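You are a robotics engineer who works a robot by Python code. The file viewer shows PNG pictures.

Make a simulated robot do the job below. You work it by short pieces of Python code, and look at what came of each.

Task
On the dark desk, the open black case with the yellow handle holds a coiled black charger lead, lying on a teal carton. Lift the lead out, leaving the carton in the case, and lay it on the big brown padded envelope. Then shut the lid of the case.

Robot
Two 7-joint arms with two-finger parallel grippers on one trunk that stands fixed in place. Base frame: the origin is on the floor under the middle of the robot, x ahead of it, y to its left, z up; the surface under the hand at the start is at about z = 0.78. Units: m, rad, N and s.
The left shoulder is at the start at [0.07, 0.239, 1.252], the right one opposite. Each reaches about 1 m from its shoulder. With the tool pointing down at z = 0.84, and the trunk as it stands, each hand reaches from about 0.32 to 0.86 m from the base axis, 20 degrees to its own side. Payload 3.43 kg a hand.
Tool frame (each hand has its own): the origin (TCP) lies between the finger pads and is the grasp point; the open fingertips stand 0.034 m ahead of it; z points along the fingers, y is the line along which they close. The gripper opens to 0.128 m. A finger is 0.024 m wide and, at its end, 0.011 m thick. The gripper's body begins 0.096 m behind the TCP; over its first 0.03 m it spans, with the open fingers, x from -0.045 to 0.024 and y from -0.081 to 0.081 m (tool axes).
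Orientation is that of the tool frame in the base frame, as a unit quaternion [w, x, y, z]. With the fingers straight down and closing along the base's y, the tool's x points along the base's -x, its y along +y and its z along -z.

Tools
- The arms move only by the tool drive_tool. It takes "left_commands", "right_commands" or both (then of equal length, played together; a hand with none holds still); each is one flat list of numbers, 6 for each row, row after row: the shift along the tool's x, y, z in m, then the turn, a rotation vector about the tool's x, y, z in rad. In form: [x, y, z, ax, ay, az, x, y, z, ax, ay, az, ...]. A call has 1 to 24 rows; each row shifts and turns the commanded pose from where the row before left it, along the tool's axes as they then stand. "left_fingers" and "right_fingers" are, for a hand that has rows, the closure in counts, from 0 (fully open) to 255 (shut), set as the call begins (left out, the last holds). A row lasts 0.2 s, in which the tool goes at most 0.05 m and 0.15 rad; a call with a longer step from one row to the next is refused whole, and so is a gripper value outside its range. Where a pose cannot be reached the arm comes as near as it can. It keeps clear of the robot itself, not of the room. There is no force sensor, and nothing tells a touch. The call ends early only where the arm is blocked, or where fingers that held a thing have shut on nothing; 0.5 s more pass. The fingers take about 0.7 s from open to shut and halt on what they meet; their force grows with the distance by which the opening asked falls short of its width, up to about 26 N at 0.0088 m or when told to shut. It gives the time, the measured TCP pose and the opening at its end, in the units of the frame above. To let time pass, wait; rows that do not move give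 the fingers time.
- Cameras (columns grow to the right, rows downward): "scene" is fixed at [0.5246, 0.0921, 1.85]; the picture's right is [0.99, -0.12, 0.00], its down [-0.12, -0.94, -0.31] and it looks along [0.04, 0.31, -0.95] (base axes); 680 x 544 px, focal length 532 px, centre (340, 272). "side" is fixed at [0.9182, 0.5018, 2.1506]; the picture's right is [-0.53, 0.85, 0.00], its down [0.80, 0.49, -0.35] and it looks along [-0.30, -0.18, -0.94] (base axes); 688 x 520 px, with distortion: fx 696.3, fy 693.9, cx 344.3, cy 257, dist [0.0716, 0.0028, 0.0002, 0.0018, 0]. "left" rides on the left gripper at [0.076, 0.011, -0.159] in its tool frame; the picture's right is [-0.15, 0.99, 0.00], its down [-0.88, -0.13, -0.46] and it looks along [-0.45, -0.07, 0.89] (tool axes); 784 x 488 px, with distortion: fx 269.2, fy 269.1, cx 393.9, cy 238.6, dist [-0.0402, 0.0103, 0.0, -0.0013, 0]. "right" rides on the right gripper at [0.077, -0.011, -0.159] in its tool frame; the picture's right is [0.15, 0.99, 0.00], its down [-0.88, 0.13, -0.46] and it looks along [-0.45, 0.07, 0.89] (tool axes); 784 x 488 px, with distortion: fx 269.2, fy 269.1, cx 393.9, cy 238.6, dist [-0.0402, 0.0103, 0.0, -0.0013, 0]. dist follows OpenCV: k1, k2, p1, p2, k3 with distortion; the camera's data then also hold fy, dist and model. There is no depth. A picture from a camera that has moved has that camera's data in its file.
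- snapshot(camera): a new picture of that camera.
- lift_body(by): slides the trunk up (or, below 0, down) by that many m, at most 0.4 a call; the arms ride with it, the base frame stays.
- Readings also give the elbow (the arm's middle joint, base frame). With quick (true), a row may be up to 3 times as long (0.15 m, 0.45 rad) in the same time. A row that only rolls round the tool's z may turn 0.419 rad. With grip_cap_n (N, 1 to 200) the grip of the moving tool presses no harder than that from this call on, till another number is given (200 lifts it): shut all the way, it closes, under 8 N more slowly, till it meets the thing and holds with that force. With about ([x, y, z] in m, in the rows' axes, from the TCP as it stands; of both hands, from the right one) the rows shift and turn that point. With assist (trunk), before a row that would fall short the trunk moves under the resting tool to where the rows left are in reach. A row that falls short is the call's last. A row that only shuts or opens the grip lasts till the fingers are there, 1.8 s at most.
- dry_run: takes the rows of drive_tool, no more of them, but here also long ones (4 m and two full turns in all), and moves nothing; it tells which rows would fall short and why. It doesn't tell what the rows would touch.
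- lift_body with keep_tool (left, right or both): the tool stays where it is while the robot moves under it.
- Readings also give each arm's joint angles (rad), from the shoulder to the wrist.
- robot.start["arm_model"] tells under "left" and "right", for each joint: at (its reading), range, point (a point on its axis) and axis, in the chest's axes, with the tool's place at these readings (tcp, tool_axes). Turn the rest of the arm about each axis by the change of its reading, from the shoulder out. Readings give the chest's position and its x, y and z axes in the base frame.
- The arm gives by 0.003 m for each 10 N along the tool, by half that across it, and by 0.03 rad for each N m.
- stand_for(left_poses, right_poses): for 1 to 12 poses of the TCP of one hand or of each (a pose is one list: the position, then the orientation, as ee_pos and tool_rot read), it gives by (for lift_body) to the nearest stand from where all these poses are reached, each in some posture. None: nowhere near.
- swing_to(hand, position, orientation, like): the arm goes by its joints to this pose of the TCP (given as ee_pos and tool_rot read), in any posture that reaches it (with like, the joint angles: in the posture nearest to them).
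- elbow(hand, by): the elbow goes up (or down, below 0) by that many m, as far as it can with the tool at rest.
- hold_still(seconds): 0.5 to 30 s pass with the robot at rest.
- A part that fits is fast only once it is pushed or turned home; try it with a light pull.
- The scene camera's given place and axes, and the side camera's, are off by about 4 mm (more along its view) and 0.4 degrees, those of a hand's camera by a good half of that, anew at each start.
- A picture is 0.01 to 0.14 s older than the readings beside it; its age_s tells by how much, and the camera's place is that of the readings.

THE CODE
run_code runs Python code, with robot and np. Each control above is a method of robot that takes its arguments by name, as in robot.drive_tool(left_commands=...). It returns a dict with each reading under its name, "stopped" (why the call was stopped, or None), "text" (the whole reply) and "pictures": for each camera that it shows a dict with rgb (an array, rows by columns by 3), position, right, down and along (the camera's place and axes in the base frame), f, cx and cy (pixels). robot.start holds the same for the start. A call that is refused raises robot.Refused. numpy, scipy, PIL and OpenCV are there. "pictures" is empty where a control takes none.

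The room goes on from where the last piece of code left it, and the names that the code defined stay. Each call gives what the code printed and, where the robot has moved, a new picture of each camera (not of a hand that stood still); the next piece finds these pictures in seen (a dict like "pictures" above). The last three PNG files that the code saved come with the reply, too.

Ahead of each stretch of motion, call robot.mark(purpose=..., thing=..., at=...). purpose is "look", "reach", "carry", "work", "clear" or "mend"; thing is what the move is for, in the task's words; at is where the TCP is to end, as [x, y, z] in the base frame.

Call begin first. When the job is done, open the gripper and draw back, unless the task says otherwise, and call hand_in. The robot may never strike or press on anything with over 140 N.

Request:
begin()

```text
The code runs in /workdir/runs/start0.
time_s: 0.0
left_ee_pos: [0.4608, 0.5105, 1.1931]
left_tool_rot: [0.0, 0.0, 1.0, 0.0]
left_grip_width: 0.1279
left_joint angles: [-0.209, 2.0, 0.346, 1.901, 2.0, -1.536, 0.443]
left_elbow: [0.137, 0.6263, 1.4293]
right_ee_pos: [0.6053, 0.0268, 1.2692]
right_tool_rot: [-0.001, 0.001, 1.0, 0.0]
right_grip_width: 0.1279
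right_joint angles: [1.854, 0.131, -1.288, 1.323, -1.363, 1.939, -1.869]
right_elbow: [0.4782, -0.265, 1.3793]
trunk travel left (down, up): [-0.732, 0.208]
chest position: [0.004, 0.0022, 1.2525]
chest axes: [[1.0, 0.0, -0.0037], [0.0, 1.0, -0.002], [0.0037, 0.002, 1.0]]
at 0 s; pictures: scene, right, left, side
```

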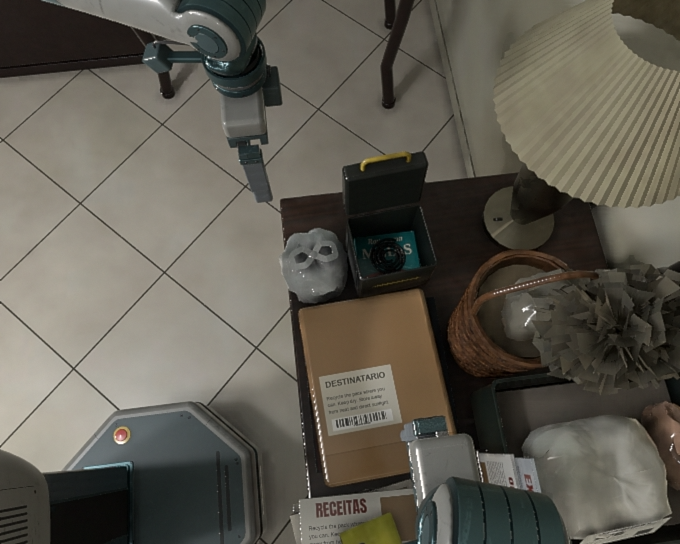

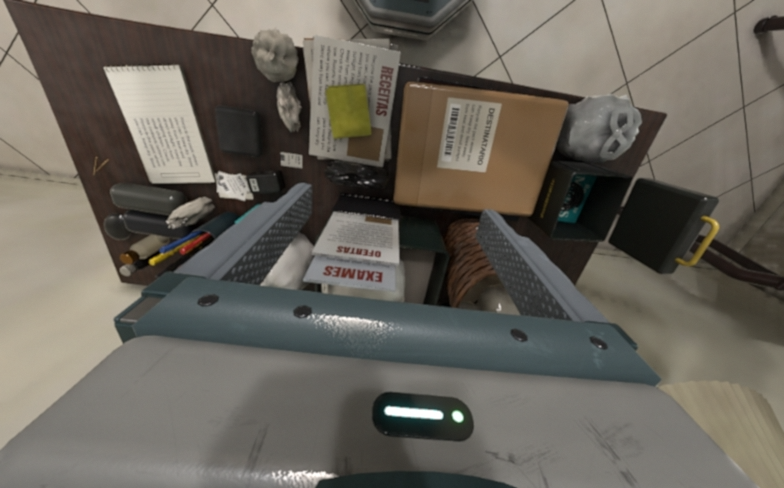

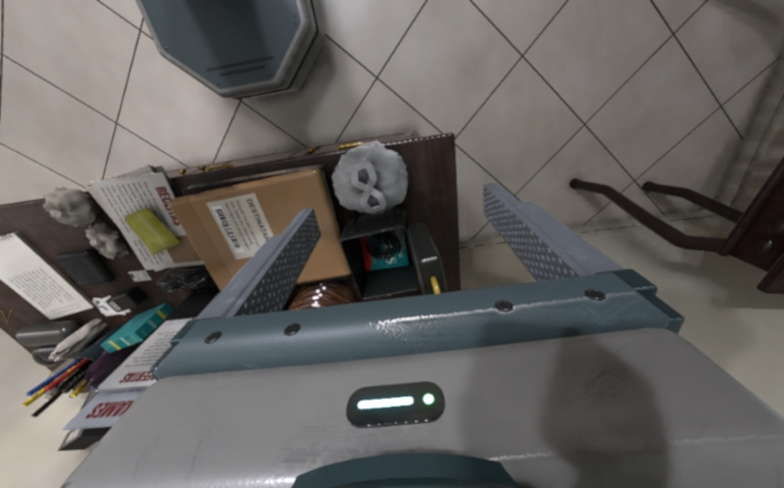

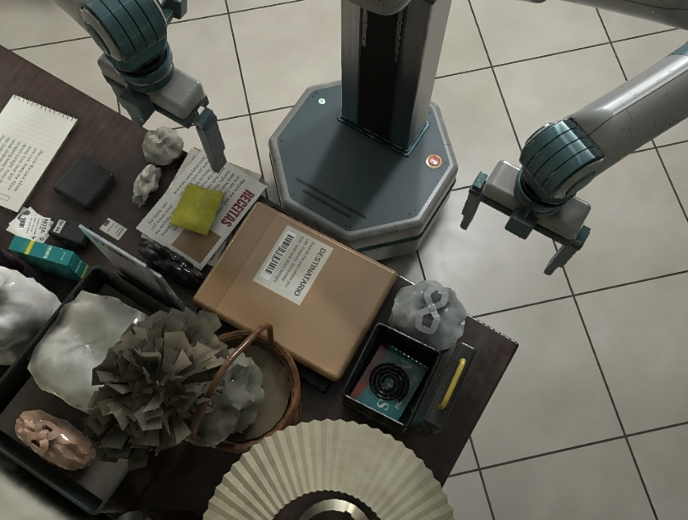

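```python
from PIL import Image
import cv2
S=robot.start
print(S.keys())
for k,p in S['pictures'].items():
    print(k,{a:b for a,b in p.items() if a!='rgb'})
print(S['arm_model'])
def crop(p,box,s,name,gamma=1.0):
    x0,y0,x1,y1=box
    a=p['rgb'][y0:y1,x0:x1].astype(np.float32)/255
    a=(a**gamma*255).astype(np.uint8)
    a=cv2.resize(a,None,fx=s,fy=s,interpolation=cv2.INTER_CUBIC)
    Image.fromarray(a).save(name)
P0=S['pictures']
crop(P0['scene'],(320,140,460,310),6,'a.png',0.6)
crop(P0['side'],(330,300,490,445),6,'b.png',0.6)
crop(P0['right'],(520,140,740,290),5,'c.png',0.6)
```

```text
dict_keys(['stopped', 'text', 'time_s', 'left_ee_pos', 'left_tool_rot', 'left_grip_width', 'left_joint angles', 'left_elbow', 'right_ee_pos', 'right_tool_rot', 'right_grip_width', 'right_joint angles', 'right_elbow', 'trunk travel left (down, up)', 'chest position', 'chest axes', 'pictures', 'arm_model'])
scene {'position': array([0.5246, 0.0921, 1.85  ]), 'right': array([ 0.9923, -0.124 ,  0.    ]), 'down': array([-0.1177, -0.9419, -0.3146]), 'along': array([ 0.039 ,  0.3122, -0.9492]), 'f': 532.3, 'cx': 340.0, 'cy': 272.0, 'age_s': 0.022}
right {'position': array([0.5305, 0.0151, 1.4278]), 'right': array([-1.454e-01,  9.894e-01, -5.000e-04]), 'down': array([0.8816, 0.1297, 0.4536]), 'along': array([ 0.4489,  0.0655, -0.8911]), 'f': 269.2, 'cx': 393.9, 'cy': 238.6, 'fy': 269.1, 'dist': array([-0.0402,  0.0103,  0.    , -0.0013,  0.    ]), 'model': 'radial', 'age_s': 0.025}
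left {'position': array([0.3844, 0.5208, 1.3527]), 'right': array([ 0.1448,  0.9894, -0.0018]), 'down': array([ 0.8809, -0.1281,  0.4556]), 'along': array([ 0.4506, -0.0675, -0.8902]), 'f': 269.2, 'cx': 393.9, 'cy': 238.6, 'fy': 269.1, 'dist': array([-0.0402,  0.0103,  0.    , -0.0013,  0.    ]), 'model': 'radial', 'age_s': 0.04}
side {'position': array([0.9182, 0.5018, 2.1506]), 'right': array([-0.5251,  0.851 ,  0.    ]), 'down': array([ 0.7977,  0.4922, -0.3485]), 'along': array([-0.2966, -0.183 , -0.9373]), 'f': 696.3, 'cx': 344.3, 'cy': 257.0, 'fy': 693.9, 'dist': array([0.0716, 0.0028, 0.0002, 0.0018, 0.    ]), 'model': 'radial', 'age_s': 0.04}
{'left': {'at': [-0.21014, 1.99927, 0.34627, 1.90119, 2.00067, -1.53659, 0.44401], 'range': [[-1.15192, 2.96706], [-0.40143, 2.56563], [-2.56563, 2.56563], [0.03491, 2.51327], [-2.86234, 2.86234], [-2.00713, 2.00713], [-3.00197, 3.00197]], 'point': [[0.0654, 0.1608, 0.0009], [0.0654, 0.2369, 0.0011], [0.0764, 0.3537, 0.0536], [0.134, 0.6217, 0.1796], [0.2444, 0.6021, 0.1902], [0.4511, 0.504, 0.1835], [0.4514, 0.5042, 0.1285]], 'axis': [[0.0, -1.0, -0.002], [0.9788, 0.0004, -0.205], [-0.0852, -0.9088, -0.4085], [0.1567, 0.3927, -0.9062], [-0.9031, 0.4285, 0.0295], [-0.4288, -0.9034, -0.0057], [-0.0066, -0.0031, 1.0]], 'slides': [False, False, False, False, False, False, False], 'tcp': [0.4526, 0.5047, -0.0525], 'tool_axes': [[-1.0, -0.0008, -0.0066], [-0.0009, 1.0, 0.0031], [0.0066, 0.0031, -1.0]]}, 'right': {'at': [1.85354, 0.13055, -1.28788, 1.32366, -1.36328, 1.93854, -1.86855], 'range': [[-1.15192, 2.96706], [-0.40143, 2.56563], [-2.56563, 2.56563], [0.03491, 2.51327], [-2.86234, 2.86234], [-2.00713, 2.00713], [-3.00197, 3.00197]], 'point': [[0.0654, -0.1658, 0.0003], [0.0654, -0.2419, 0.0001], [0.1877, -0.2587, 0.0361],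 [0.4742, -0.2668, 0.13], [0.5333, -0.1827, 0.1756], [0.5957, 0.0212, 0.259], [0.596, 0.0214, 0.204]], 'axis': [[0.0, -1.0, -0.002], [0.2826, 0.0019, -0.9592], [0.9511, -0.1306, 0.2799], [-0.3062, -0.2786, 0.9103], [0.2724, 0.8906, 0.3642], [-0.9557, 0.2944, -0.005], [0.0063, 0.0033, -1.0]], 'slides': [False, False, False, False, False, False, False], 'tcp': [0.5972, 0.022, 0.023], 'tool_axes': [[-1.0, 0.0011, -0.0063], [0.001, 1.0, 0.0033], [0.0063, 0.0033, -1.0]]}}
at 0 s; pictures: a.png, b.png, c.png
```

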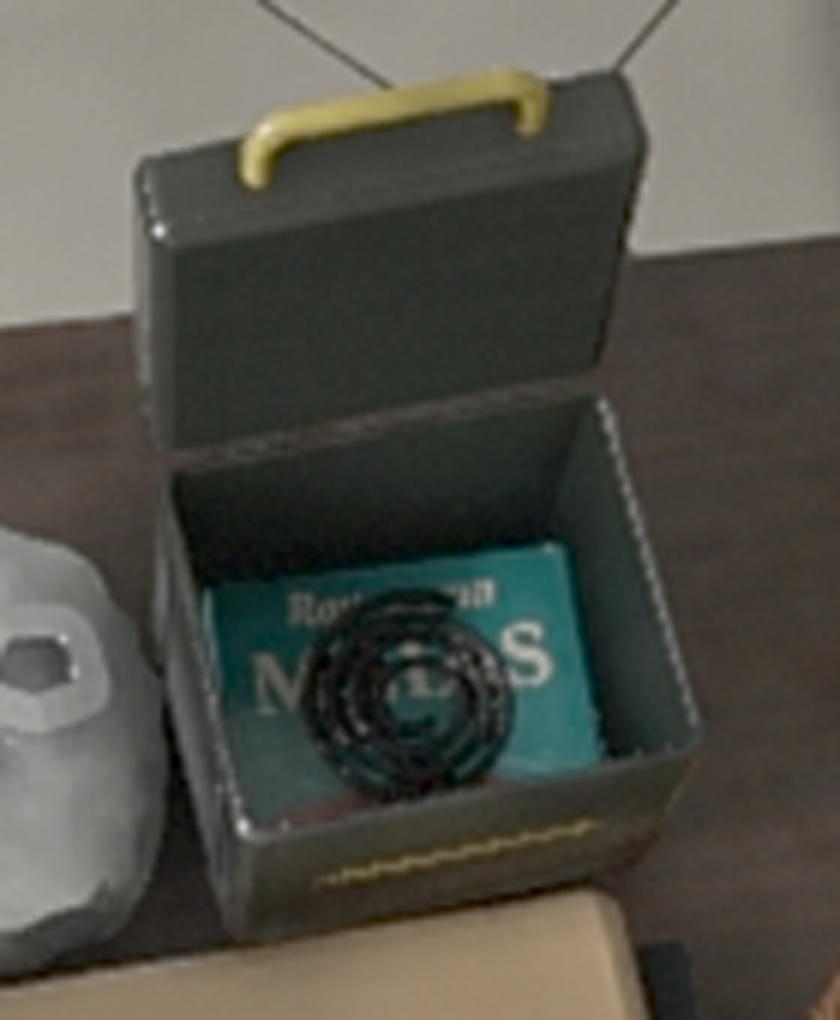

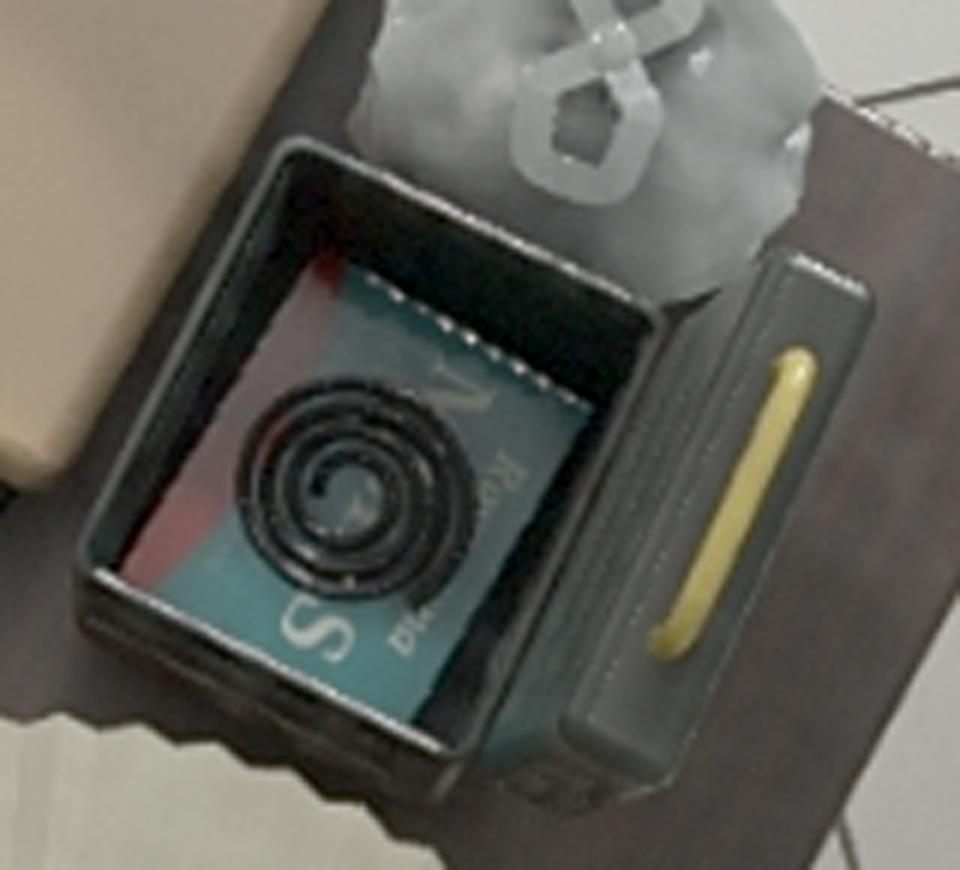

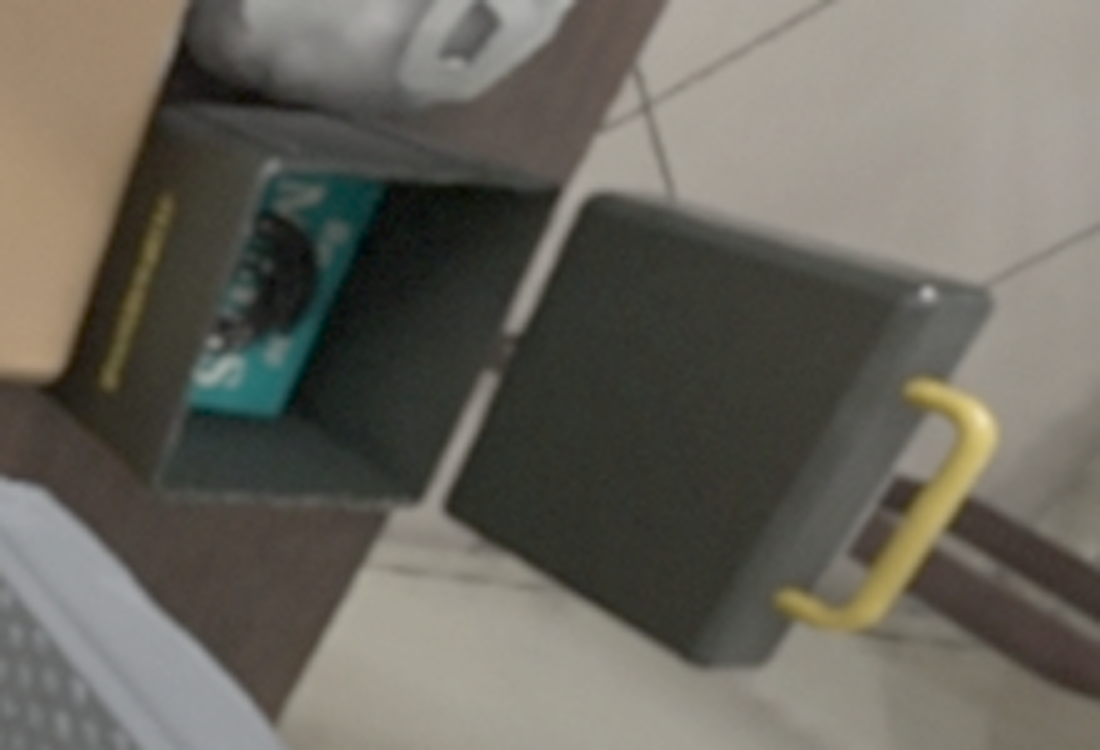

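```python
np.set_printoptions(precision=4,suppress=True)
def Kd(p):
    K=np.array([[p['f'],0,p['cx']],[0,p.get('fy',p['f']),p['cy']],[0,0,1.]])
    d=np.array(p.get('dist',np.zeros(5)),float)
    return K,d
def Rc(p): return np.array([p['right'],p['down'],p['along']],float)
def ray(p,u,v):
    K,d=Kd(p)
    n=cv2.undistortPoints(np.array([[[u,v]]],float),K,d)[0,0]
    r=Rc(p).T@np.array([n[0],n[1],1.]); return np.array(p['position'],float),r/np.linalg.norm(r)
def proj(p,X):
    K,d=Kd(p); X=np.atleast_2d(np.array(X,float))
    c=(X-p['position'])@Rc(p).T
    return cv2.projectPoints(c,np.zeros(3),np.zeros(3),K,d)[0][:,0]
def tri(obs):
    A=np.zeros((3,3));b=np.zeros(3)
    for p,uv in obs:
        o,r=ray(p,*uv); M=np.eye(3)-np.outer(r,r);A+=M;b+=M@o
    X=np.linalg.solve(A,b)
    return X,[np.round(proj(p,X)[0]-uv,1) for p,uv in obs]
def onz(p,uv,z):
    o,r=ray(p,*uv); return o+r*(z-o[2])/r[2]
def uc(box,s,X,Y): return np.array([box[0]+(X+.5)/s-.5,box[1]+(Y+.5)/s-.5])
A=lambda X,Y:(P0['scene'],uc((320,140),6,X,Y))
B=lambda X,Y:(P0['side'],uc((330,300),6,X,Y))
C=lambda X,Y:(P0['right'],uc((520,140),5,X,Y))
F={
'rim near-right(-x,-y)':[A(243,833),B(293,140),C(270,163)],
'rim far-right(+x,-y)':[A(699,742),B(78,560),C(157,492)],
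'rim far-left':[A(603,393),B(458,762),C(420,503)],
'rim near-left':[A(165,472),B(665,318),C(560,188)],
'lid inner top near':[A(160,235),B(780,255),C(915,290)],
'lid inner top far':[A(645,155),B(560,730),C(700,660)],
'lid outer top near':[A(142,165),B(872,292),C(992,292)],
'lid outer top far':[A(622,70),B(662,785),C(765,660)],
'handle foot near':[A(255,185),C(912,392)],
'handle foot far':[A(530,128),C(785,602)],
'handle corner near':[A(262,135),B(797,362),C(982,420)],
'handle corner far':[A(530,82),B(672,645),C(858,618)],
'coil':[A(410,697),B(356,490)],
'carton far-left':[A(562,542),B(410,725),C(280,415)],
'carton near-left':[A(205,592),B(595,408)],
'S':[A(525,652),B(318,632),C(220,370)],
}
G={}
for k,o in F.items():
    G[k],e=tri(o);print(k,G[k],e)
crop(P0['left'],(320,190,470,310),7,'a.png',0.6)
crop(P0['scene'],(260,180,680,544),2.5,'b.png',0.7)
crop(P0['side'],(150,170,540,520),2.5,'c.png',0.7)
```

```text
rim near-right(-x,-y) [0.5992 0.3828 0.9057] [array([0.3, 1.4]), array([ 1.9, -0.5]), array([-0.3,  1.2])]
rim far-right(+x,-y) [0.7435 0.3944 0.9081] [array([-0.1,  1.2]), array([ 1.9, -0.3]), array([-0.5,  1.2])]
rim far-left [0.7339 0.5183 0.9049] [array([-0.7,  0.9]), array([ 2.1, -0.7]), array([-1.2,  1.7])]
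rim near-left [0.5895 0.5058 0.9067] [array([-0.3,  1.6]), array([ 1.3, -0. ]), array([0.3, 1.2])]
lid inner top near [0.5892 0.5244 1.0299] [array([-0.2,  2.2]), array([ 2.1, -0.3]), array([-0. ,  1.9])]
lid inner top far [0.731  0.5351 1.0306] [array([-0.7,  0.7]), array([ 2.1, -0.9]), array([-1.8,  1.8])]
lid outer top near [0.586  0.5493 1.0298] [array([-0.8,  1.3]), array([ 1.2, -0.2]), array([-0.5,  1.8])]
lid outer top far [0.7292 0.5646 1.0278] [array([-1.1,  1. ]), array([ 2. , -0.6]), array([-1.5,  2. ])]
handle foot near [0.618  0.5384 1.0349] [array([-0.4, -0. ]), array([-0.2,  0.4])]
handle foot far [0.699  0.5475 1.0342] [array([-0.7, -0.1]), array([-0.5,  0.6])]
handle corner near [0.6201 0.5404 1.0556] [array([-0. ,  1.1]), array([ 1.5, -0.5]), array([-0.6,  1.2])]
handle corner far [0.6979 0.5497 1.0529] [array([-0.3,  0.9]), array([ 3.7, -2. ]), array([-3.5,  2.7])]
coil [0.669  0.4489 0.8302] [array([0.7, 0.4]), array([ 0.8, -0.3])]
carton far-left [0.7253 0.4988 0.8287] [array([-1.5,  0.9]), array([-0.3,  0.8]), array([0.4, 0.9])]
carton near-left [0.6051 0.4996 0.8215] [array([0.3, 0.2]), array([ 0.4, -0.2])]
S [0.7105 0.4624 0.8205] [array([-0. ,  1.1]), array([ 1.9, -0.5]), array([-0.5,  1.1])]
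at 0 s; pictures: a.png, b.png, c.png
```

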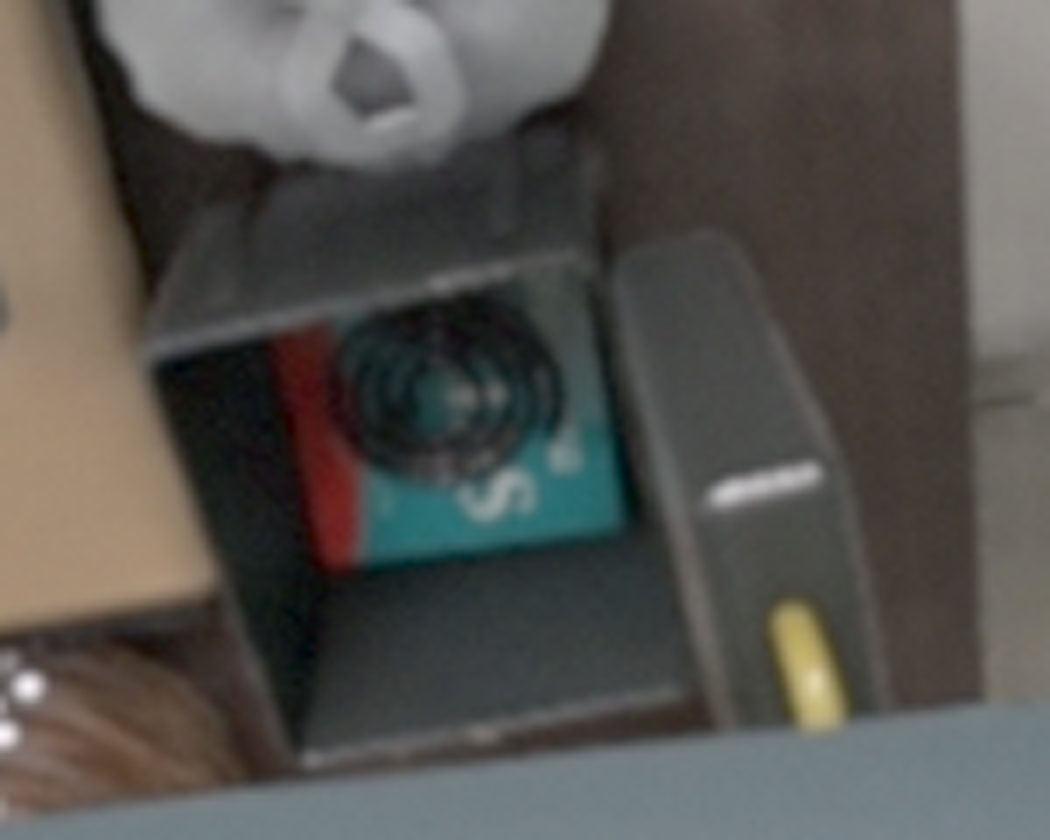

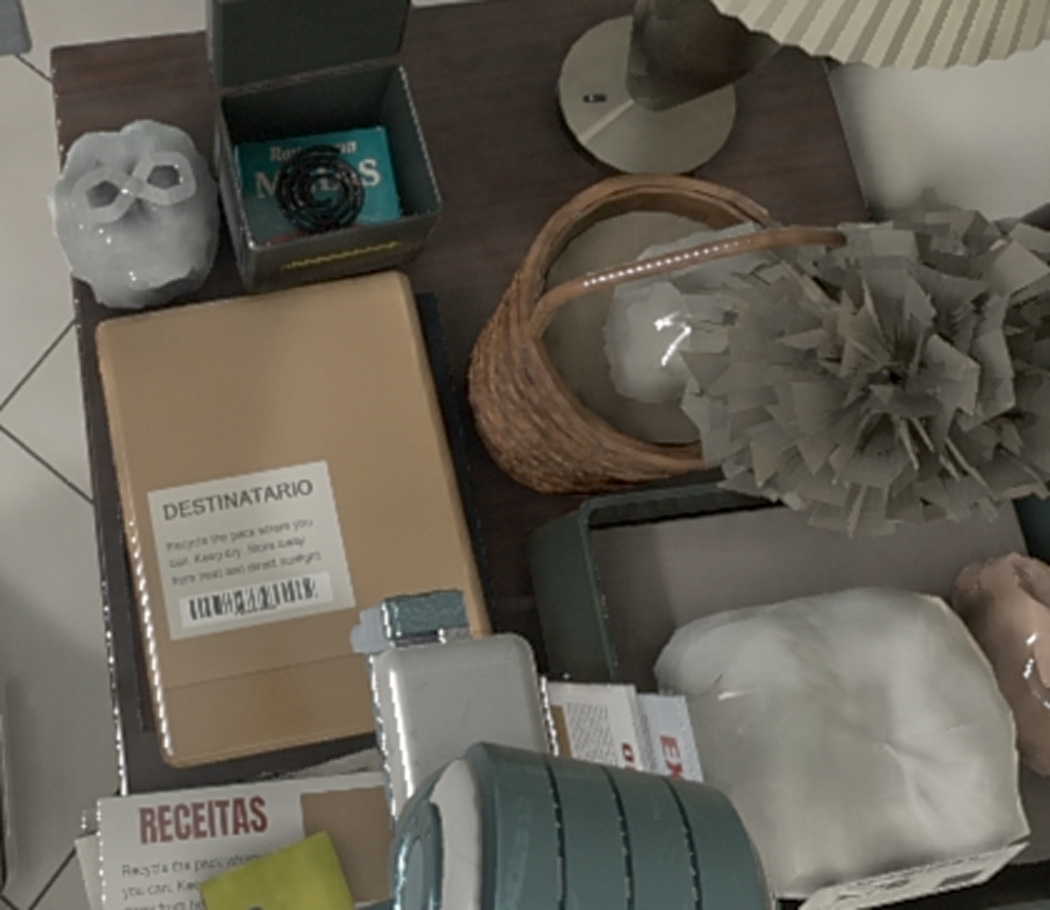

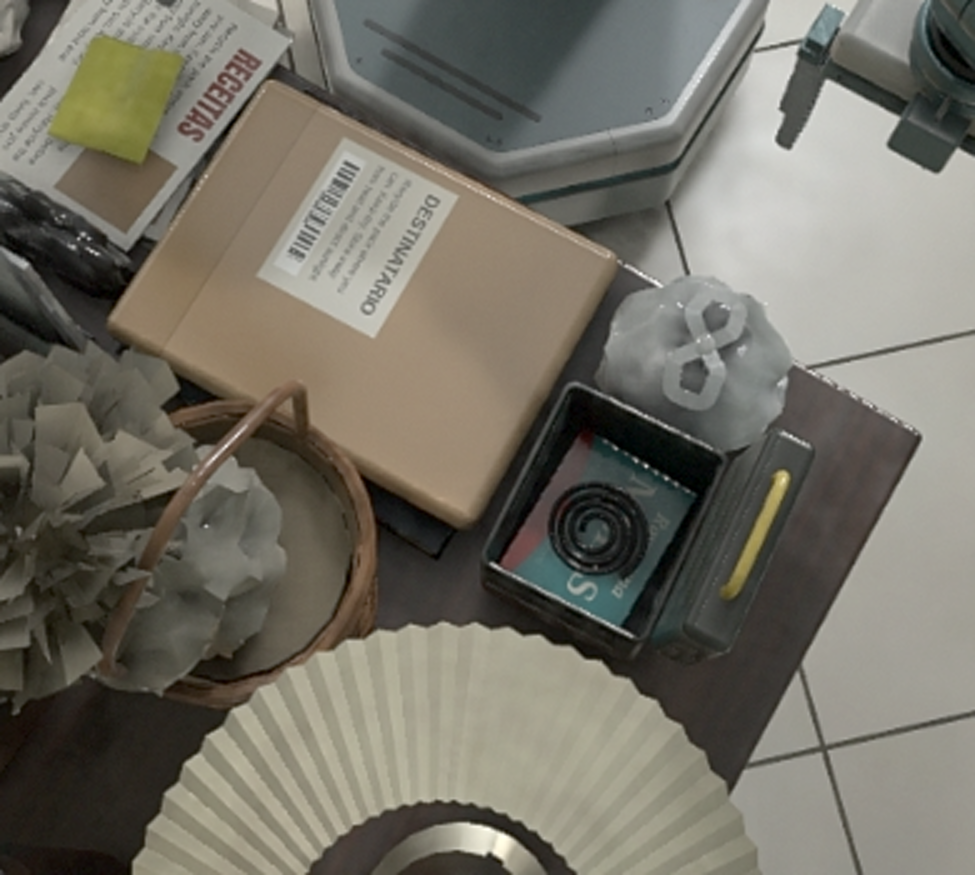

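```python
A2=lambda X,Y:(P0['scene'],uc((260,180),2.5,X,Y))
B2=lambda X,Y:(P0['side'],uc((150,170),2.5,X,Y))
L=lambda X,Y:(P0['left'],uc((320,190),7,X,Y))
Rr=lambda u,v:(P0['right'],np.array([u,v],float))
Ll=lambda u,v:(P0['left'],np.array([u,v],float))
F2={
'label TL':[A2(148,492),B2(459,197),Rr(502,104),Ll(254,193)],
'label TR':[A2(327,461),B2(375,338),Rr(487,172)],
'label BL':[A2(171,640),B2(343,138),Rr(448,97),Ll(206,203)],
'label BR':[A2(354,607),B2(257,276),Rr(437,167)],
'env near-left':[A2(98,323),B2(617,256),Rr(568,101),Ll(321,167)],
'env far-left':[A2(405,271),B2(468,527),Rr(532,214)],
'env near-right':[A2(168,765),B2(268,80),Rr(405,83)],
'desk corner':[A2(52,48),B2(921,432),Rr(666,114),Ll(454,134)],
'bag knot':[A2(135,185),B2(706,343),Ll(368,185)],
'carton far-left':[A(562,542),B(410,725),C(280,415),L(625,525)],
'S':[A(525,652),B(318,632),C(220,370),L(497,497)],
'coil':[A(410,697),B(356,490),L(447,390)],
'rim nr':[A(243,833),B(293,140),C(270,163),L(152,355)],
'rim fr':[A(699,742),B(78,560),C(157,492),L(303,765)],
'handle corner near':[A(262,135),B(797,362),C(982,420),L(815,690)],
}
for k,o in F2.items():
    G[k],e=tri(o);print(k,G[k],e)
# lamp shade lower rim: fit a level circle
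from scipy.optimize import least_squares
sc=[(494,100),(497,70),(500,130),(520,163),(550,186),(590,202),(630,208),(670,205)]
sd=[(205,505),(222,470),(250,445),(290,427),(330,420),(370,426),(410,446),(440,480),(453,510)]
def res(q):
    return [np.linalg.norm(onz(P0[c],uv,q[2])[:2]-q[:2])-q[3] for c,l in (('scene',sc),('side',sd)) for uv in l]
r=least_squares(res,[1,.5,1.2,.2]);print('shade',r.x,np.abs(r.fun).max())
crop(P0['scene'],(120,0,320,220),4,'a.png',0.7)
crop(P0['side'],(440,90,640,290),4.5,'b.png',0.7)
crop(P0['side'],(355,350,425,420),14,'c.png',0.6)
```

```text
label TL [0.5013 0.2228 0.847 ] [array([-0. ,  0.2]), array([1.8, 0.8]), array([-0.8,  0.6]), array([-1.4,  0.1])]
label TR [0.6355 0.2289 0.8547] [array([-0.5, -0.2]), array([ 1.3, -0.7]), array([-1.3,  1.4])]
label BL [0.5063 0.1156 0.8447] [array([0.2, 0.5]), array([2.2, 0.9]), array([-1. ,  0.9]), array([-1.7, -0.1])]
label BR [0.6406 0.122  0.8506] [array([0.3, 0.3]), array([ 1.6, -0.4]), array([-0.9,  0.8])]
env near-left [0.4747 0.3589 0.8336] [array([-0.9,  0.9]), array([3.5, 2.3]), array([-0.7,  1.1]), array([-3.4,  0.6])]
env far-left [0.7192 0.3683 0.8441] [array([-1.1,  0.9]), array([ 2.6, -0.8]), array([-1.6,  2.3])]
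env near-right [0.4945 0.0314 0.8456] [array([0.4, 1.2]), array([ 1. , -0.2]), array([0.2, 0.7])]
desk corner [0.4574 0.6283 0.779 ] [array([-0.5,  0.9]), array([1.4, 0.7]), array([0.6, 1.2]), array([-1.5, -0.3])]
bag knot [0.5146 0.4525 0.8779] [array([-1.8,  1.6]), array([1.9, 1.3]), array([-0.6,  2.3])]
carton far-left [0.7256 0.5018 0.8237] [array([-2. ,  0.5]), array([0.9, 2.1]), array([0.2, 0.4]), array([-1.4,  0.7])]
S [0.7106 0.4633 0.8189] [array([-0.1,  1. ]), array([ 2.2, -0. ]), array([-0.5,  1. ]), array([-0.4,  0.2])]
coil [0.6684 0.4518 0.8205] [array([-0.3,  0.8]), array([2. , 1.1]), array([-1.2,  0.6])]
rim nr [0.5997 0.3848 0.9029] [array([0.4, 0.8]), array([2.6, 0.7]), array([-0.3,  1.3]), array([-1.9, -0.5])]
rim fr [0.7444 0.397  0.9038] [array([-0.3,  0.6]), array([2.9, 1.2]), array([-0.6,  0.8]), array([-1.8,  0.2])]
handle corner near [0.6201 0.5422 1.054 ] [array([-0.2,  0.6]), array([2.3, 0.3]), array([-0.6,  0.9]), array([-1.7,  0.3])]
shade [0.9681 0.5093 1.2046 0.1686] 0.004293863657498953
at 0 s; pictures: a.png, b.png, c.png
```

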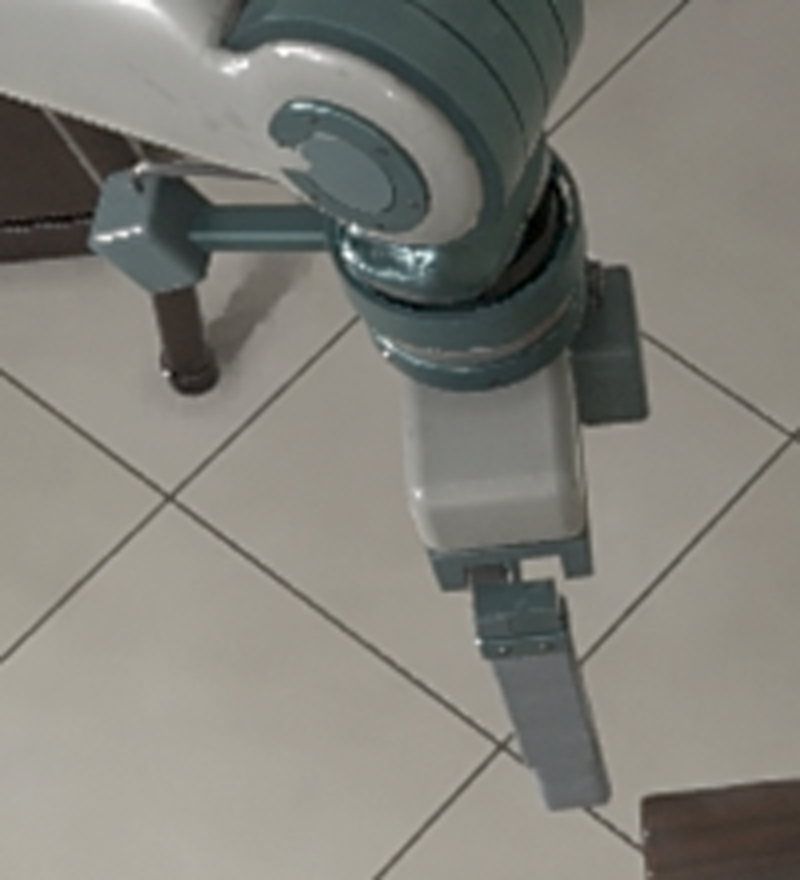

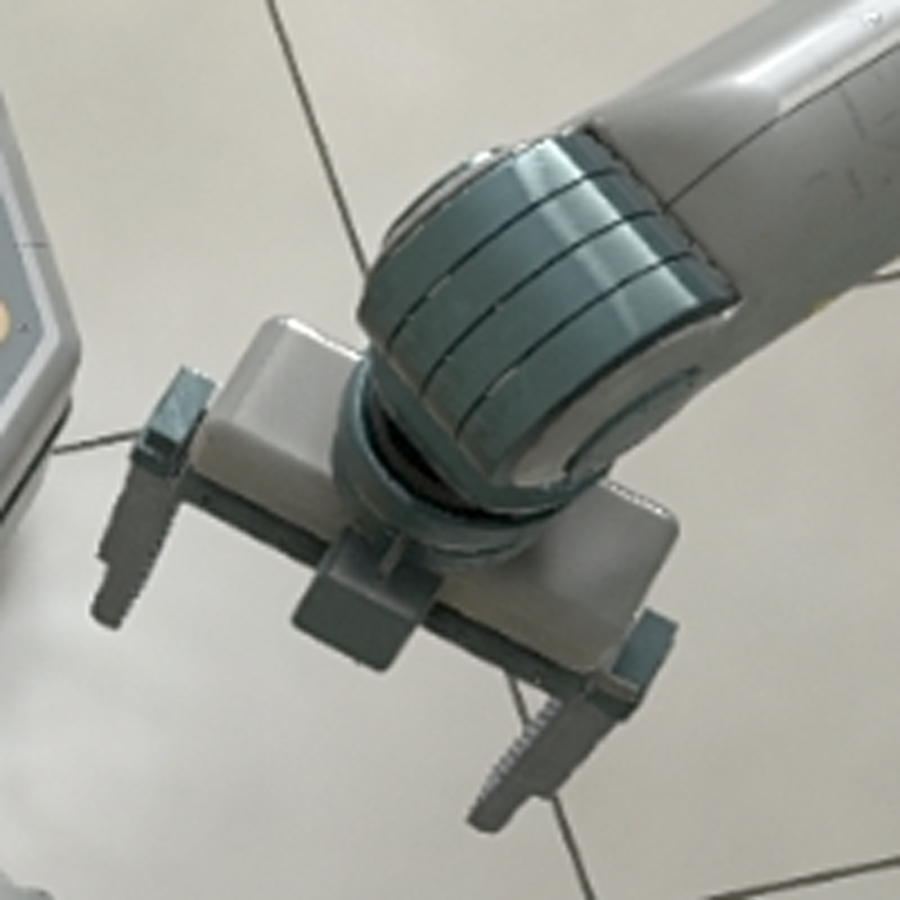

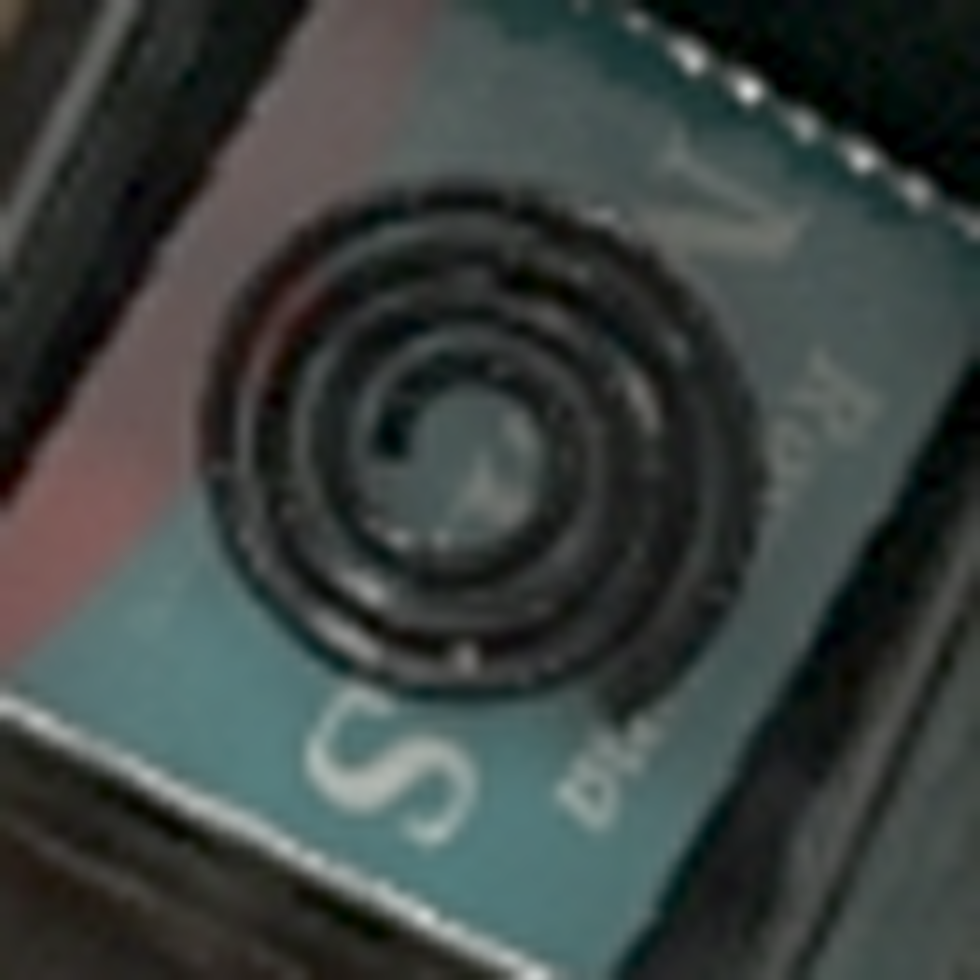

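```python
from scipy.spatial.transform import Rotation as Rot, Slerp
def q2R(q): return Rot.from_quat([q[1],q[2],q[3],q[0]]).as_matrix()
def R2q(R):
    q=Rot.from_matrix(R).as_quat(); return [q[3],q[0],q[1],q[2]]
def rows(p0,R0,poses):
    out=[]
    for p,R in poses:
        out+=list(R0.T@(np.array(p)-p0))+list(Rot.from_matrix(R0.T@R).as_rotvec())
        p0,R0=np.array(p,float),R
    return [float(x) for x in out]
def chk(r):
    a=np.array(r).reshape(-1,6);print(len(a),'rows, max step',np.linalg.norm(a[:,:3],axis=1).max().round(4),np.linalg.norm(a[:,3:],axis=1).max().round(3))
def bez(P,t):
    P=[np.array(p,float) for p in P]
    while len(P)>1: P=[(1-t)*a+t*b for a,b in zip(P,P[1:])]
    return P[0]
def ease(t,k=0.6): return (1-k)*t+k*(3*t*t-2*t**3)
def rint(R0,R1,t): return R0@Rot.from_rotvec(t*Rot.from_matrix(R0.T@R1).as_rotvec()).as_matrix()
Rz=lambda a:Rot.from_rotvec([0,0,a]).as_matrix()
Rdown=np.diag([-1.,1,-1])
yaw=np.radians(4.7)
ex=np.array([np.cos(yaw),np.sin(yaw),0]);ey=np.array([-np.sin(yaw),np.cos(yaw),0]);ez=np.array([0,0,1.])
Rg=Rz(np.pi/2+yaw)@Rdown
cp=np.array(S['left_ee_pos']);cR=q2R(S['left_tool_rot'])
def Rlid(tilt): return Rot.from_rotvec(ex*np.radians(tilt)).as_matrix()@Rz(yaw)@Rdown
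print(Rlid(50)[:,2])
seq=[([.62,.44,1.13],Rg),([.668,.45,.96],Rg),([.668,.45,.855],Rg),([.668,.45,.97],Rg),([.61,.24,.885],Rg),([.63,.36,1.08],rint(Rg,Rlid(0),.5)),([.66,.545,1.12],Rlid(0)),([.66,.545,1.08],Rlid(0)),([.665,.41,1.04],Rlid(25)),([.67,.345,.94],Rlid(50))]
print(robot.dry_run(left_commands=rows(cp,cR,seq))['text'])
```

```text
[-0.0628  0.7635 -0.6428]
left hand would fall short: row 3, 4, 5, 6, 10 (row 3: joint 1, 2 at its end (1 is at the shoulder); short by 0.048 m and 0.0 rad; another posture of the arm reaches the last pose; with assist the robot looks for a place from which the rows are in reach)
at 0 s; pictures: scene, side
```

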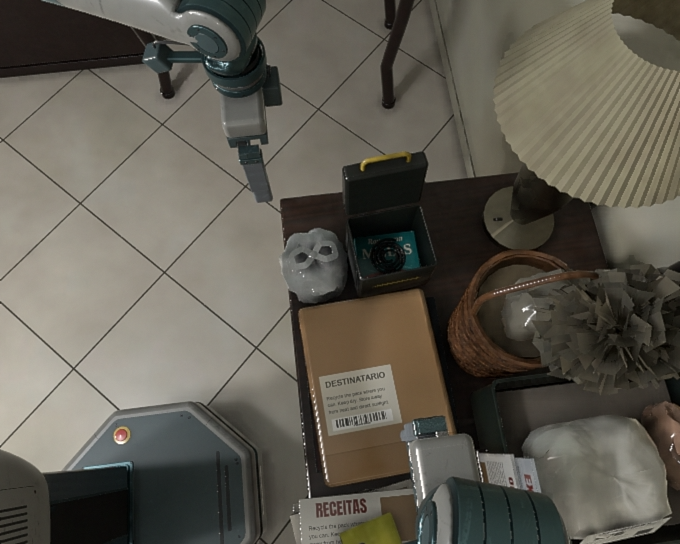

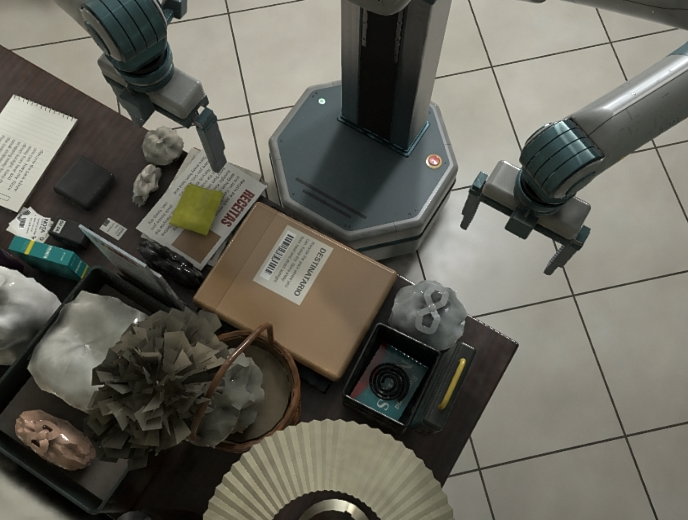

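```python
M=S['arm_model']['left']
at=np.array(M['at']);rng=np.array(M['range']);pts=np.array(M['point']);axs=np.array(M['axis']);axs/=np.linalg.norm(axs,axis=1)[:,None]
Cp=np.array(S['chest position']);CR=np.array(S['chest axes']).T
def fk(q,full=False):
    R=np.eye(3);t=np.zeros(3);J=[]
    for i in range(7):
        J.append(Cp+CR@(R@pts[i]+t))
        Ri=cv2.Rodrigues(axs[i]*(q[i]-at[i]))[0]
        t=t+R@(pts[i]-Ri@pts[i]);R=R@Ri
    p=Cp+CR@(R@np.array(M['tcp'])+t);Rt=CR@R@np.array(M['tool_axes']).T
    return (p,Rt,np.array(J)) if full else (p,Rt)
q0=np.array(S['left_joint angles']);print(fk(q0,True))
def ik(p,R,qs,w=0.003):
    def f(q):
        a,b=fk(q);return np.r_[a-p,0.3*cv2.Rodrigues(R.T@b)[0].ravel(),w*(q-qs)]
    r=least_squares(f,np.clip(qs,rng[:,0]+.021,rng[:,1]-.021),bounds=(rng[:,0]+.02,rng[:,1]-.02))
    return r.x,np.linalg.norm(r.fun[:6])
for seed in (q0,[1.5,.7,1.3,1.3,1.4,-1.5,-1],[1.5,.7,-1.3,1.3,1.4,-1.5,-1]):
    q=np.array(seed,float);print('seed',seed)
    for p,R in seq:
        q,e=ik(np.array(p),R,q);print(np.round(q,2),round(e,4),fk(q,True)[2][3])
```

```text
(array([0.4567, 0.507 , 1.1979]), array([[-1.    ,  0.    ,  0.0047],
       [ 0.0001,  1.    ,  0.0022],
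       [-0.0047,  0.0022, -1.    ]]), array([[0.0694, 0.163 , 1.2528],
       [0.0694, 0.2391, 1.2529],
       [0.0806, 0.356 , 1.3052],
       [0.1385, 0.6241, 1.4307],
       [0.249 , 0.6046, 1.441 ],
       [0.4556, 0.5065, 1.4339],
       [0.4558, 0.5066, 1.3789]]))
seed [-0.209  2.     0.346  1.901  2.    -1.536  0.443]
[-0.68  2.51  0.25  1.55  2.39 -1.07  1.87] 0.0001 [0.3154 0.4838 1.5064]
[-1.07  2.54  0.31  1.37  2.37 -0.85  1.82] 0.0 [0.3986 0.4734 1.3992]
[-1.13  2.55  0.21  1.48  2.36 -0.58  1.86] 0.0436 [0.4074 0.4741 1.3762]
[-1.05  2.55  0.29  1.37  2.39 -0.86  1.82] 0.0 [0.3964 0.4719 1.4064]
[-1.13  2.55  0.58  1.85  1.79 -0.71  2.64] 0.0525 [0.4111 0.4649 1.383 ]
[-0.96  2.38  0.76  1.63  2.   -1.22  1.48] 0.0001 [0.3498 0.5194 1.4186]
[-1.02  2.24  0.84  1.19  1.99 -1.45  0.22] 0.0001 [0.3232 0.5602 1.3837]
[-1.06  2.24  0.8   1.21  1.99 -1.37  0.22] 0.0 [0.3268 0.5621 1.3715]
[-1.1   2.55  0.73  1.5   1.72 -1.38  0.81] 0.0 [0.4071 0.4617 1.398 ]
[-1.13  2.55  0.69  1.8   1.41 -1.43  1.14] 0.127 [0.4116 0.4625 1.3856]
seed [1.5, 0.7, 1.3, 1.3, 1.4, -1.5, -1]
[ 1.49 -0.26  1.13  1.55 -1.47 -1.99  0.41] 0.0001 [0.4907 0.1573 1.2326]
[ 1.3  -0.23  1.27  1.37 -1.26 -1.74  0.58] 0.0 [0.481  0.172  1.1495]
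[ 1.18 -0.21  1.34  1.28 -1.16 -1.59  0.64] 0.0 [0.4655 0.1792 1.0974]
[ 1.32 -0.23  1.27  1.37 -1.28 -1.75  0.58] 0.0 [0.4824 0.1718 1.1555]
[ 0.7  -0.38  0.51  1.63 -0.7  -1.99  1.08] 0.0426 [0.3501 0.0944 0.9615]
[ 1.37 -0.38  1.09  1.58 -1.38 -1.99 -0.25] 0.0129 [0.4728 0.1063 1.1877]
[ 1.48  0.02  1.08  1.18 -1.28 -1.99 -1.04] 0.0 [0.4966 0.2778 1.2284]
[ 1.42  0.01  1.1   1.21 -1.25 -1.94 -1.04] 0.0 [0.4948 0.2725 1.2029]
[ 1.15 -0.38  0.84  1.5  -1.4  -1.74 -0.87] 0.0 [0.4502 0.1024 1.1082]
[ 0.77 -0.38  0.39  1.35 -1.44 -1.68 -0.43] 0.0 [0.3721 0.091  0.9863]
seed [1.5, 0.7, -1.3, 1.3, 1.4, -1.5, -1]
[ 2.36  0.8  -2.55  2.19  1.33 -1.08 -2.98] 0.2058 [0.3069 0.5351 1.4544]
[ 1.99  0.8  -2.55  1.95  1.04 -0.88 -2.98] 0.18 [0.3656 0.5336 1.3537]
[ 1.77  0.79 -2.55  1.8   0.91 -0.72 -2.98] 0.1575 [0.3833 0.5301 1.2903]
[ 2.    0.8  -2.55  1.97  1.06 -0.89 -2.98] 0.1823 [0.3635 0.5336 1.3595]
[ 1.91  0.47 -2.55  1.96  1.29 -0.73 -2.98] 0.0775 [0.4456 0.4176 1.3586]
[ 2.21  0.54 -2.55  2.4   0.91 -1.03 -2.98] 0.2703 [0.3872 0.4431 1.4577]
[ 2.14  0.42 -2.55  2.49  0.79 -1.38 -2.98] 0.5095 [0.4196 0.3976 1.4449]
[ 2.07  0.42 -2.55  2.49  0.77 -1.42 -2.98] 0.5025 [0.4316 0.3988 1.4199]
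[ 2.    0.07 -2.55  2.49  1.07 -1.5  -2.98] 0.4376 [0.4707 0.2497 1.4059]
[ 1.74 -0.02 -2.55  2.49  1.27 -1.76 -2.98] 0.4276 [0.4956 0.2126 1.3003]
at 0 s; pictures: none, as the robot has not moved
```

```python
def ik2(p,R,qs,elb,w=0.01):
    def f(q):
        a,b,J=fk(q,True);return np.r_[a-p,0.3*cv2.Rodrigues(R.T@b)[0].ravel(),w*(J[3]-elb),0.0005*(q-qs)]
    r=least_squares(f,np.clip(qs,rng[:,0]+.021,rng[:,1]-.021),bounds=(rng[:,0]+.02,rng[:,1]-.02),max_nfev=60)
    return r.x,np.linalg.norm(r.fun[:6])
rs=np.random.RandomState(0)
for elb in ([.38,.5,1.42],[.35,.56,1.3],[.35,.55,1.15]):
    sols=[]
    for i in range(25):
        q,e=ik2(np.array([.668,.45,.96]),Rg,rs.uniform(rng[:,0],rng[:,1]),np.array(elb),0.05)
        if e<1e-3 and not any(np.abs(q-s).max()<.3 for s in sols): sols.append(q)
    print(elb)
    for q in sols: print('  ',np.round(q,2),fk(q,True)[2][3])
print(robot.stand_for(left_poses=[list(map(float,list(p)+R2q(R))) for p,R in seq])['text'])
```

```text
[0.38, 0.5, 1.42]
   [ 1.99  0.74 -2.55  1.37 -1.06  1.01 -1.17] [0.3799 0.5156 1.361 ]
   [ 1.99  0.74 -2.55  1.37  2.08 -1.01  1.97] [0.38   0.5156 1.3609]
   [ 1.99  0.02  2.55  1.37  0.74  0.85 -2.32] [0.4715 0.2672 1.4014]
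   [ 1.99  0.02  2.55  1.36 -2.4  -0.85  0.82] [0.4716 0.2673 1.4014]
   [-1.08  2.5   0.38  1.37  2.29 -0.89  1.87] [0.3934 0.4854 1.3906]
[0.35, 0.56, 1.3]
   [ 1.77  0.88 -2.08  1.37 -1.37  1.25 -1.07] [0.3608 0.5521 1.2948]
   [ 1.77  0.88 -2.07  1.37  1.77 -1.26  2.07] [0.3608 0.5521 1.2942]
   [ 1.99  0.02  2.55  1.36 -2.4  -0.85  0.82] [0.4717 0.2676 1.401 ]
   [-1.13  2.42  0.54  1.37  2.13 -0.98  1.95] [0.3828 0.5092 1.369 ]
[0.35, 0.55, 1.15]
   [ 1.16  0.87 -1.02  1.37 -1.87  1.74 -1.09] [0.3479 0.5499 1.1506]
   [-1.13  2.42  0.54  1.37  2.13 -0.98  1.95] [0.3826 0.5095 1.3689]
   [ 1.16  0.87 -1.02  1.37  1.27 -1.74  2.05] [0.348  0.5497 1.1503]
   [-1.13  2.42  0.54  1.37 -1.02  0.98 -1.19] [0.3825 0.5097 1.3689]
by: 0.0
at 0 s; pictures: scene, side
```

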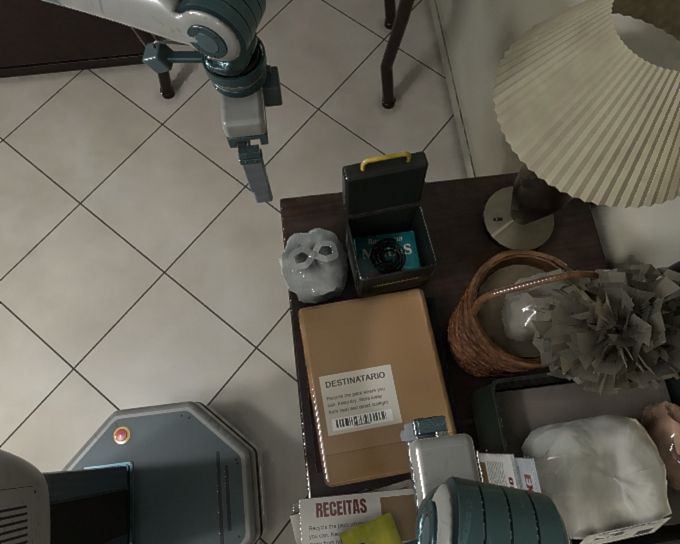

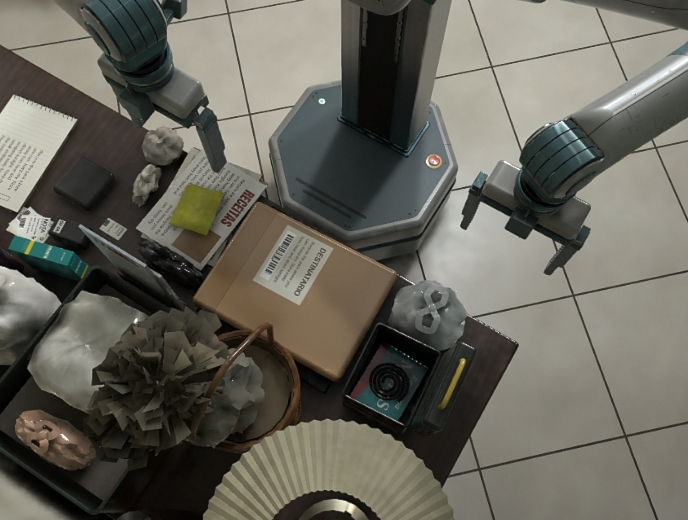

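```python
p1=np.array([.625,.44,1.13])
q1,e=ik2(p1,Rg,np.array([1.77,.88,-2.07,1.37,1.77,-1.26,2.07]),np.array([.33,.57,1.36]),0.05);print(q1,e,fk(q1,True)[2][3])
for t in np.linspace(0,1,11):
    p,R,J=fk(q0+(q1-q0)*t,True);print(round(t,1),p,R[:,2],J[3])
q=q1
for p,R in seq:
    q,e=ik(np.array(p),R,q);J=fk(q,True)[2];print(np.round(q,2),round(e,4),J[3],J[5])
```

```text
[ 2.0278  0.9681 -1.9724  1.5252  1.8241 -1.5659  2.1576] 4.933317841111595e-05 [0.3151 0.5751 1.3594]
0.0 [0.4567 0.507  1.1979] [ 0.0047  0.0022 -1.    ] [0.1385 0.6241 1.4307]
0.1 [0.4372 0.5511 1.1784] [ 0.0344 -0.0769 -0.9965] [0.0997 0.6438 1.394 ]
0.2 [0.4269 0.5746 1.1463] [ 0.0569 -0.1685 -0.9841] [0.0794 0.6578 1.3489]
0.3 [0.4302 0.5777 1.1091] [ 0.0671 -0.2598 -0.9634] [0.079  0.6658 1.3023]
0.4 [0.4472 0.5632 1.0747] [ 0.0607 -0.337  -0.9396] [0.0973 0.6678 1.2617]
0.5 [0.4745 0.5359 1.0497] [ 0.0379 -0.3871 -0.9213] [0.131  0.6639 1.2332]
0.6 [0.5074 0.5024 1.0375] [ 0.0048 -0.3994 -0.9168] [0.1746 0.6545 1.2216]
0.7 [0.5415 0.4698 1.0392] [-0.0269 -0.3667 -0.93  ] [0.2215 0.6403 1.2294]
0.8 [0.5736 0.4451 1.0549] [-0.0437 -0.2864 -0.9571] [0.2647 0.6218 1.2567]
0.9 [0.6021 0.434  1.0846] [-0.0355 -0.1615 -0.9863] [0.2977 0.5999 1.3014]
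1.0 [0.625 0.44  1.13 ] [-0.0001  0.     -1.    ] [0.3151 0.5751 1.3594]
[ 2.03  0.98 -1.97  1.54  1.82 -1.57  2.17] 0.0 [0.3113 0.578  1.3591] [0.62  0.44  1.366]
[ 1.74  0.89 -2.02  1.37  1.74 -1.28  2.08] 0.0 [0.3593 0.5544 1.2868] [0.668 0.45  1.196]
[ 1.56  0.84 -2.04  1.28  1.71 -1.11  2.06] 0.0 [0.3756 0.54   1.2352] [0.668 0.45  1.091]
[ 1.75  0.9  -2.02  1.37  1.75 -1.3   2.08] 0.0 [0.358  0.5551 1.2911] [0.668 0.45  1.206]
[ 1.63  0.68 -2.02  1.71  1.56 -1.15  2.67] 0.0001 [0.4216 0.4851 1.2583] [0.61  0.24  1.121]
[ 1.88  0.89 -1.88  1.63  1.76 -1.5   1.57] 0.0001 [0.3523 0.5523 1.3333] [0.63  0.36  1.316]
[ 1.9   0.98 -1.85  1.18  1.74 -1.63  0.27] 0.0001 [0.3242 0.5764 1.3295] [0.66  0.545 1.356]
[ 1.84  0.99 -1.86  1.21  1.73 -1.56  0.28] 0.0 [0.3236 0.5801 1.3134] [0.6601 0.545  1.316 ]
[ 1.82  0.73 -1.98  1.5   1.48 -1.66  0.81] 0.0 [0.4025 0.5011 1.3235] [0.6732 0.3106 1.2539]
[ 1.62  0.38 -2.15  1.35  1.31 -1.8   1.06] 0.0 [0.4771 0.3748 1.2566] [0.6848 0.1648 1.0917]
at 0 s; pictures: none, as the robot has not moved
```

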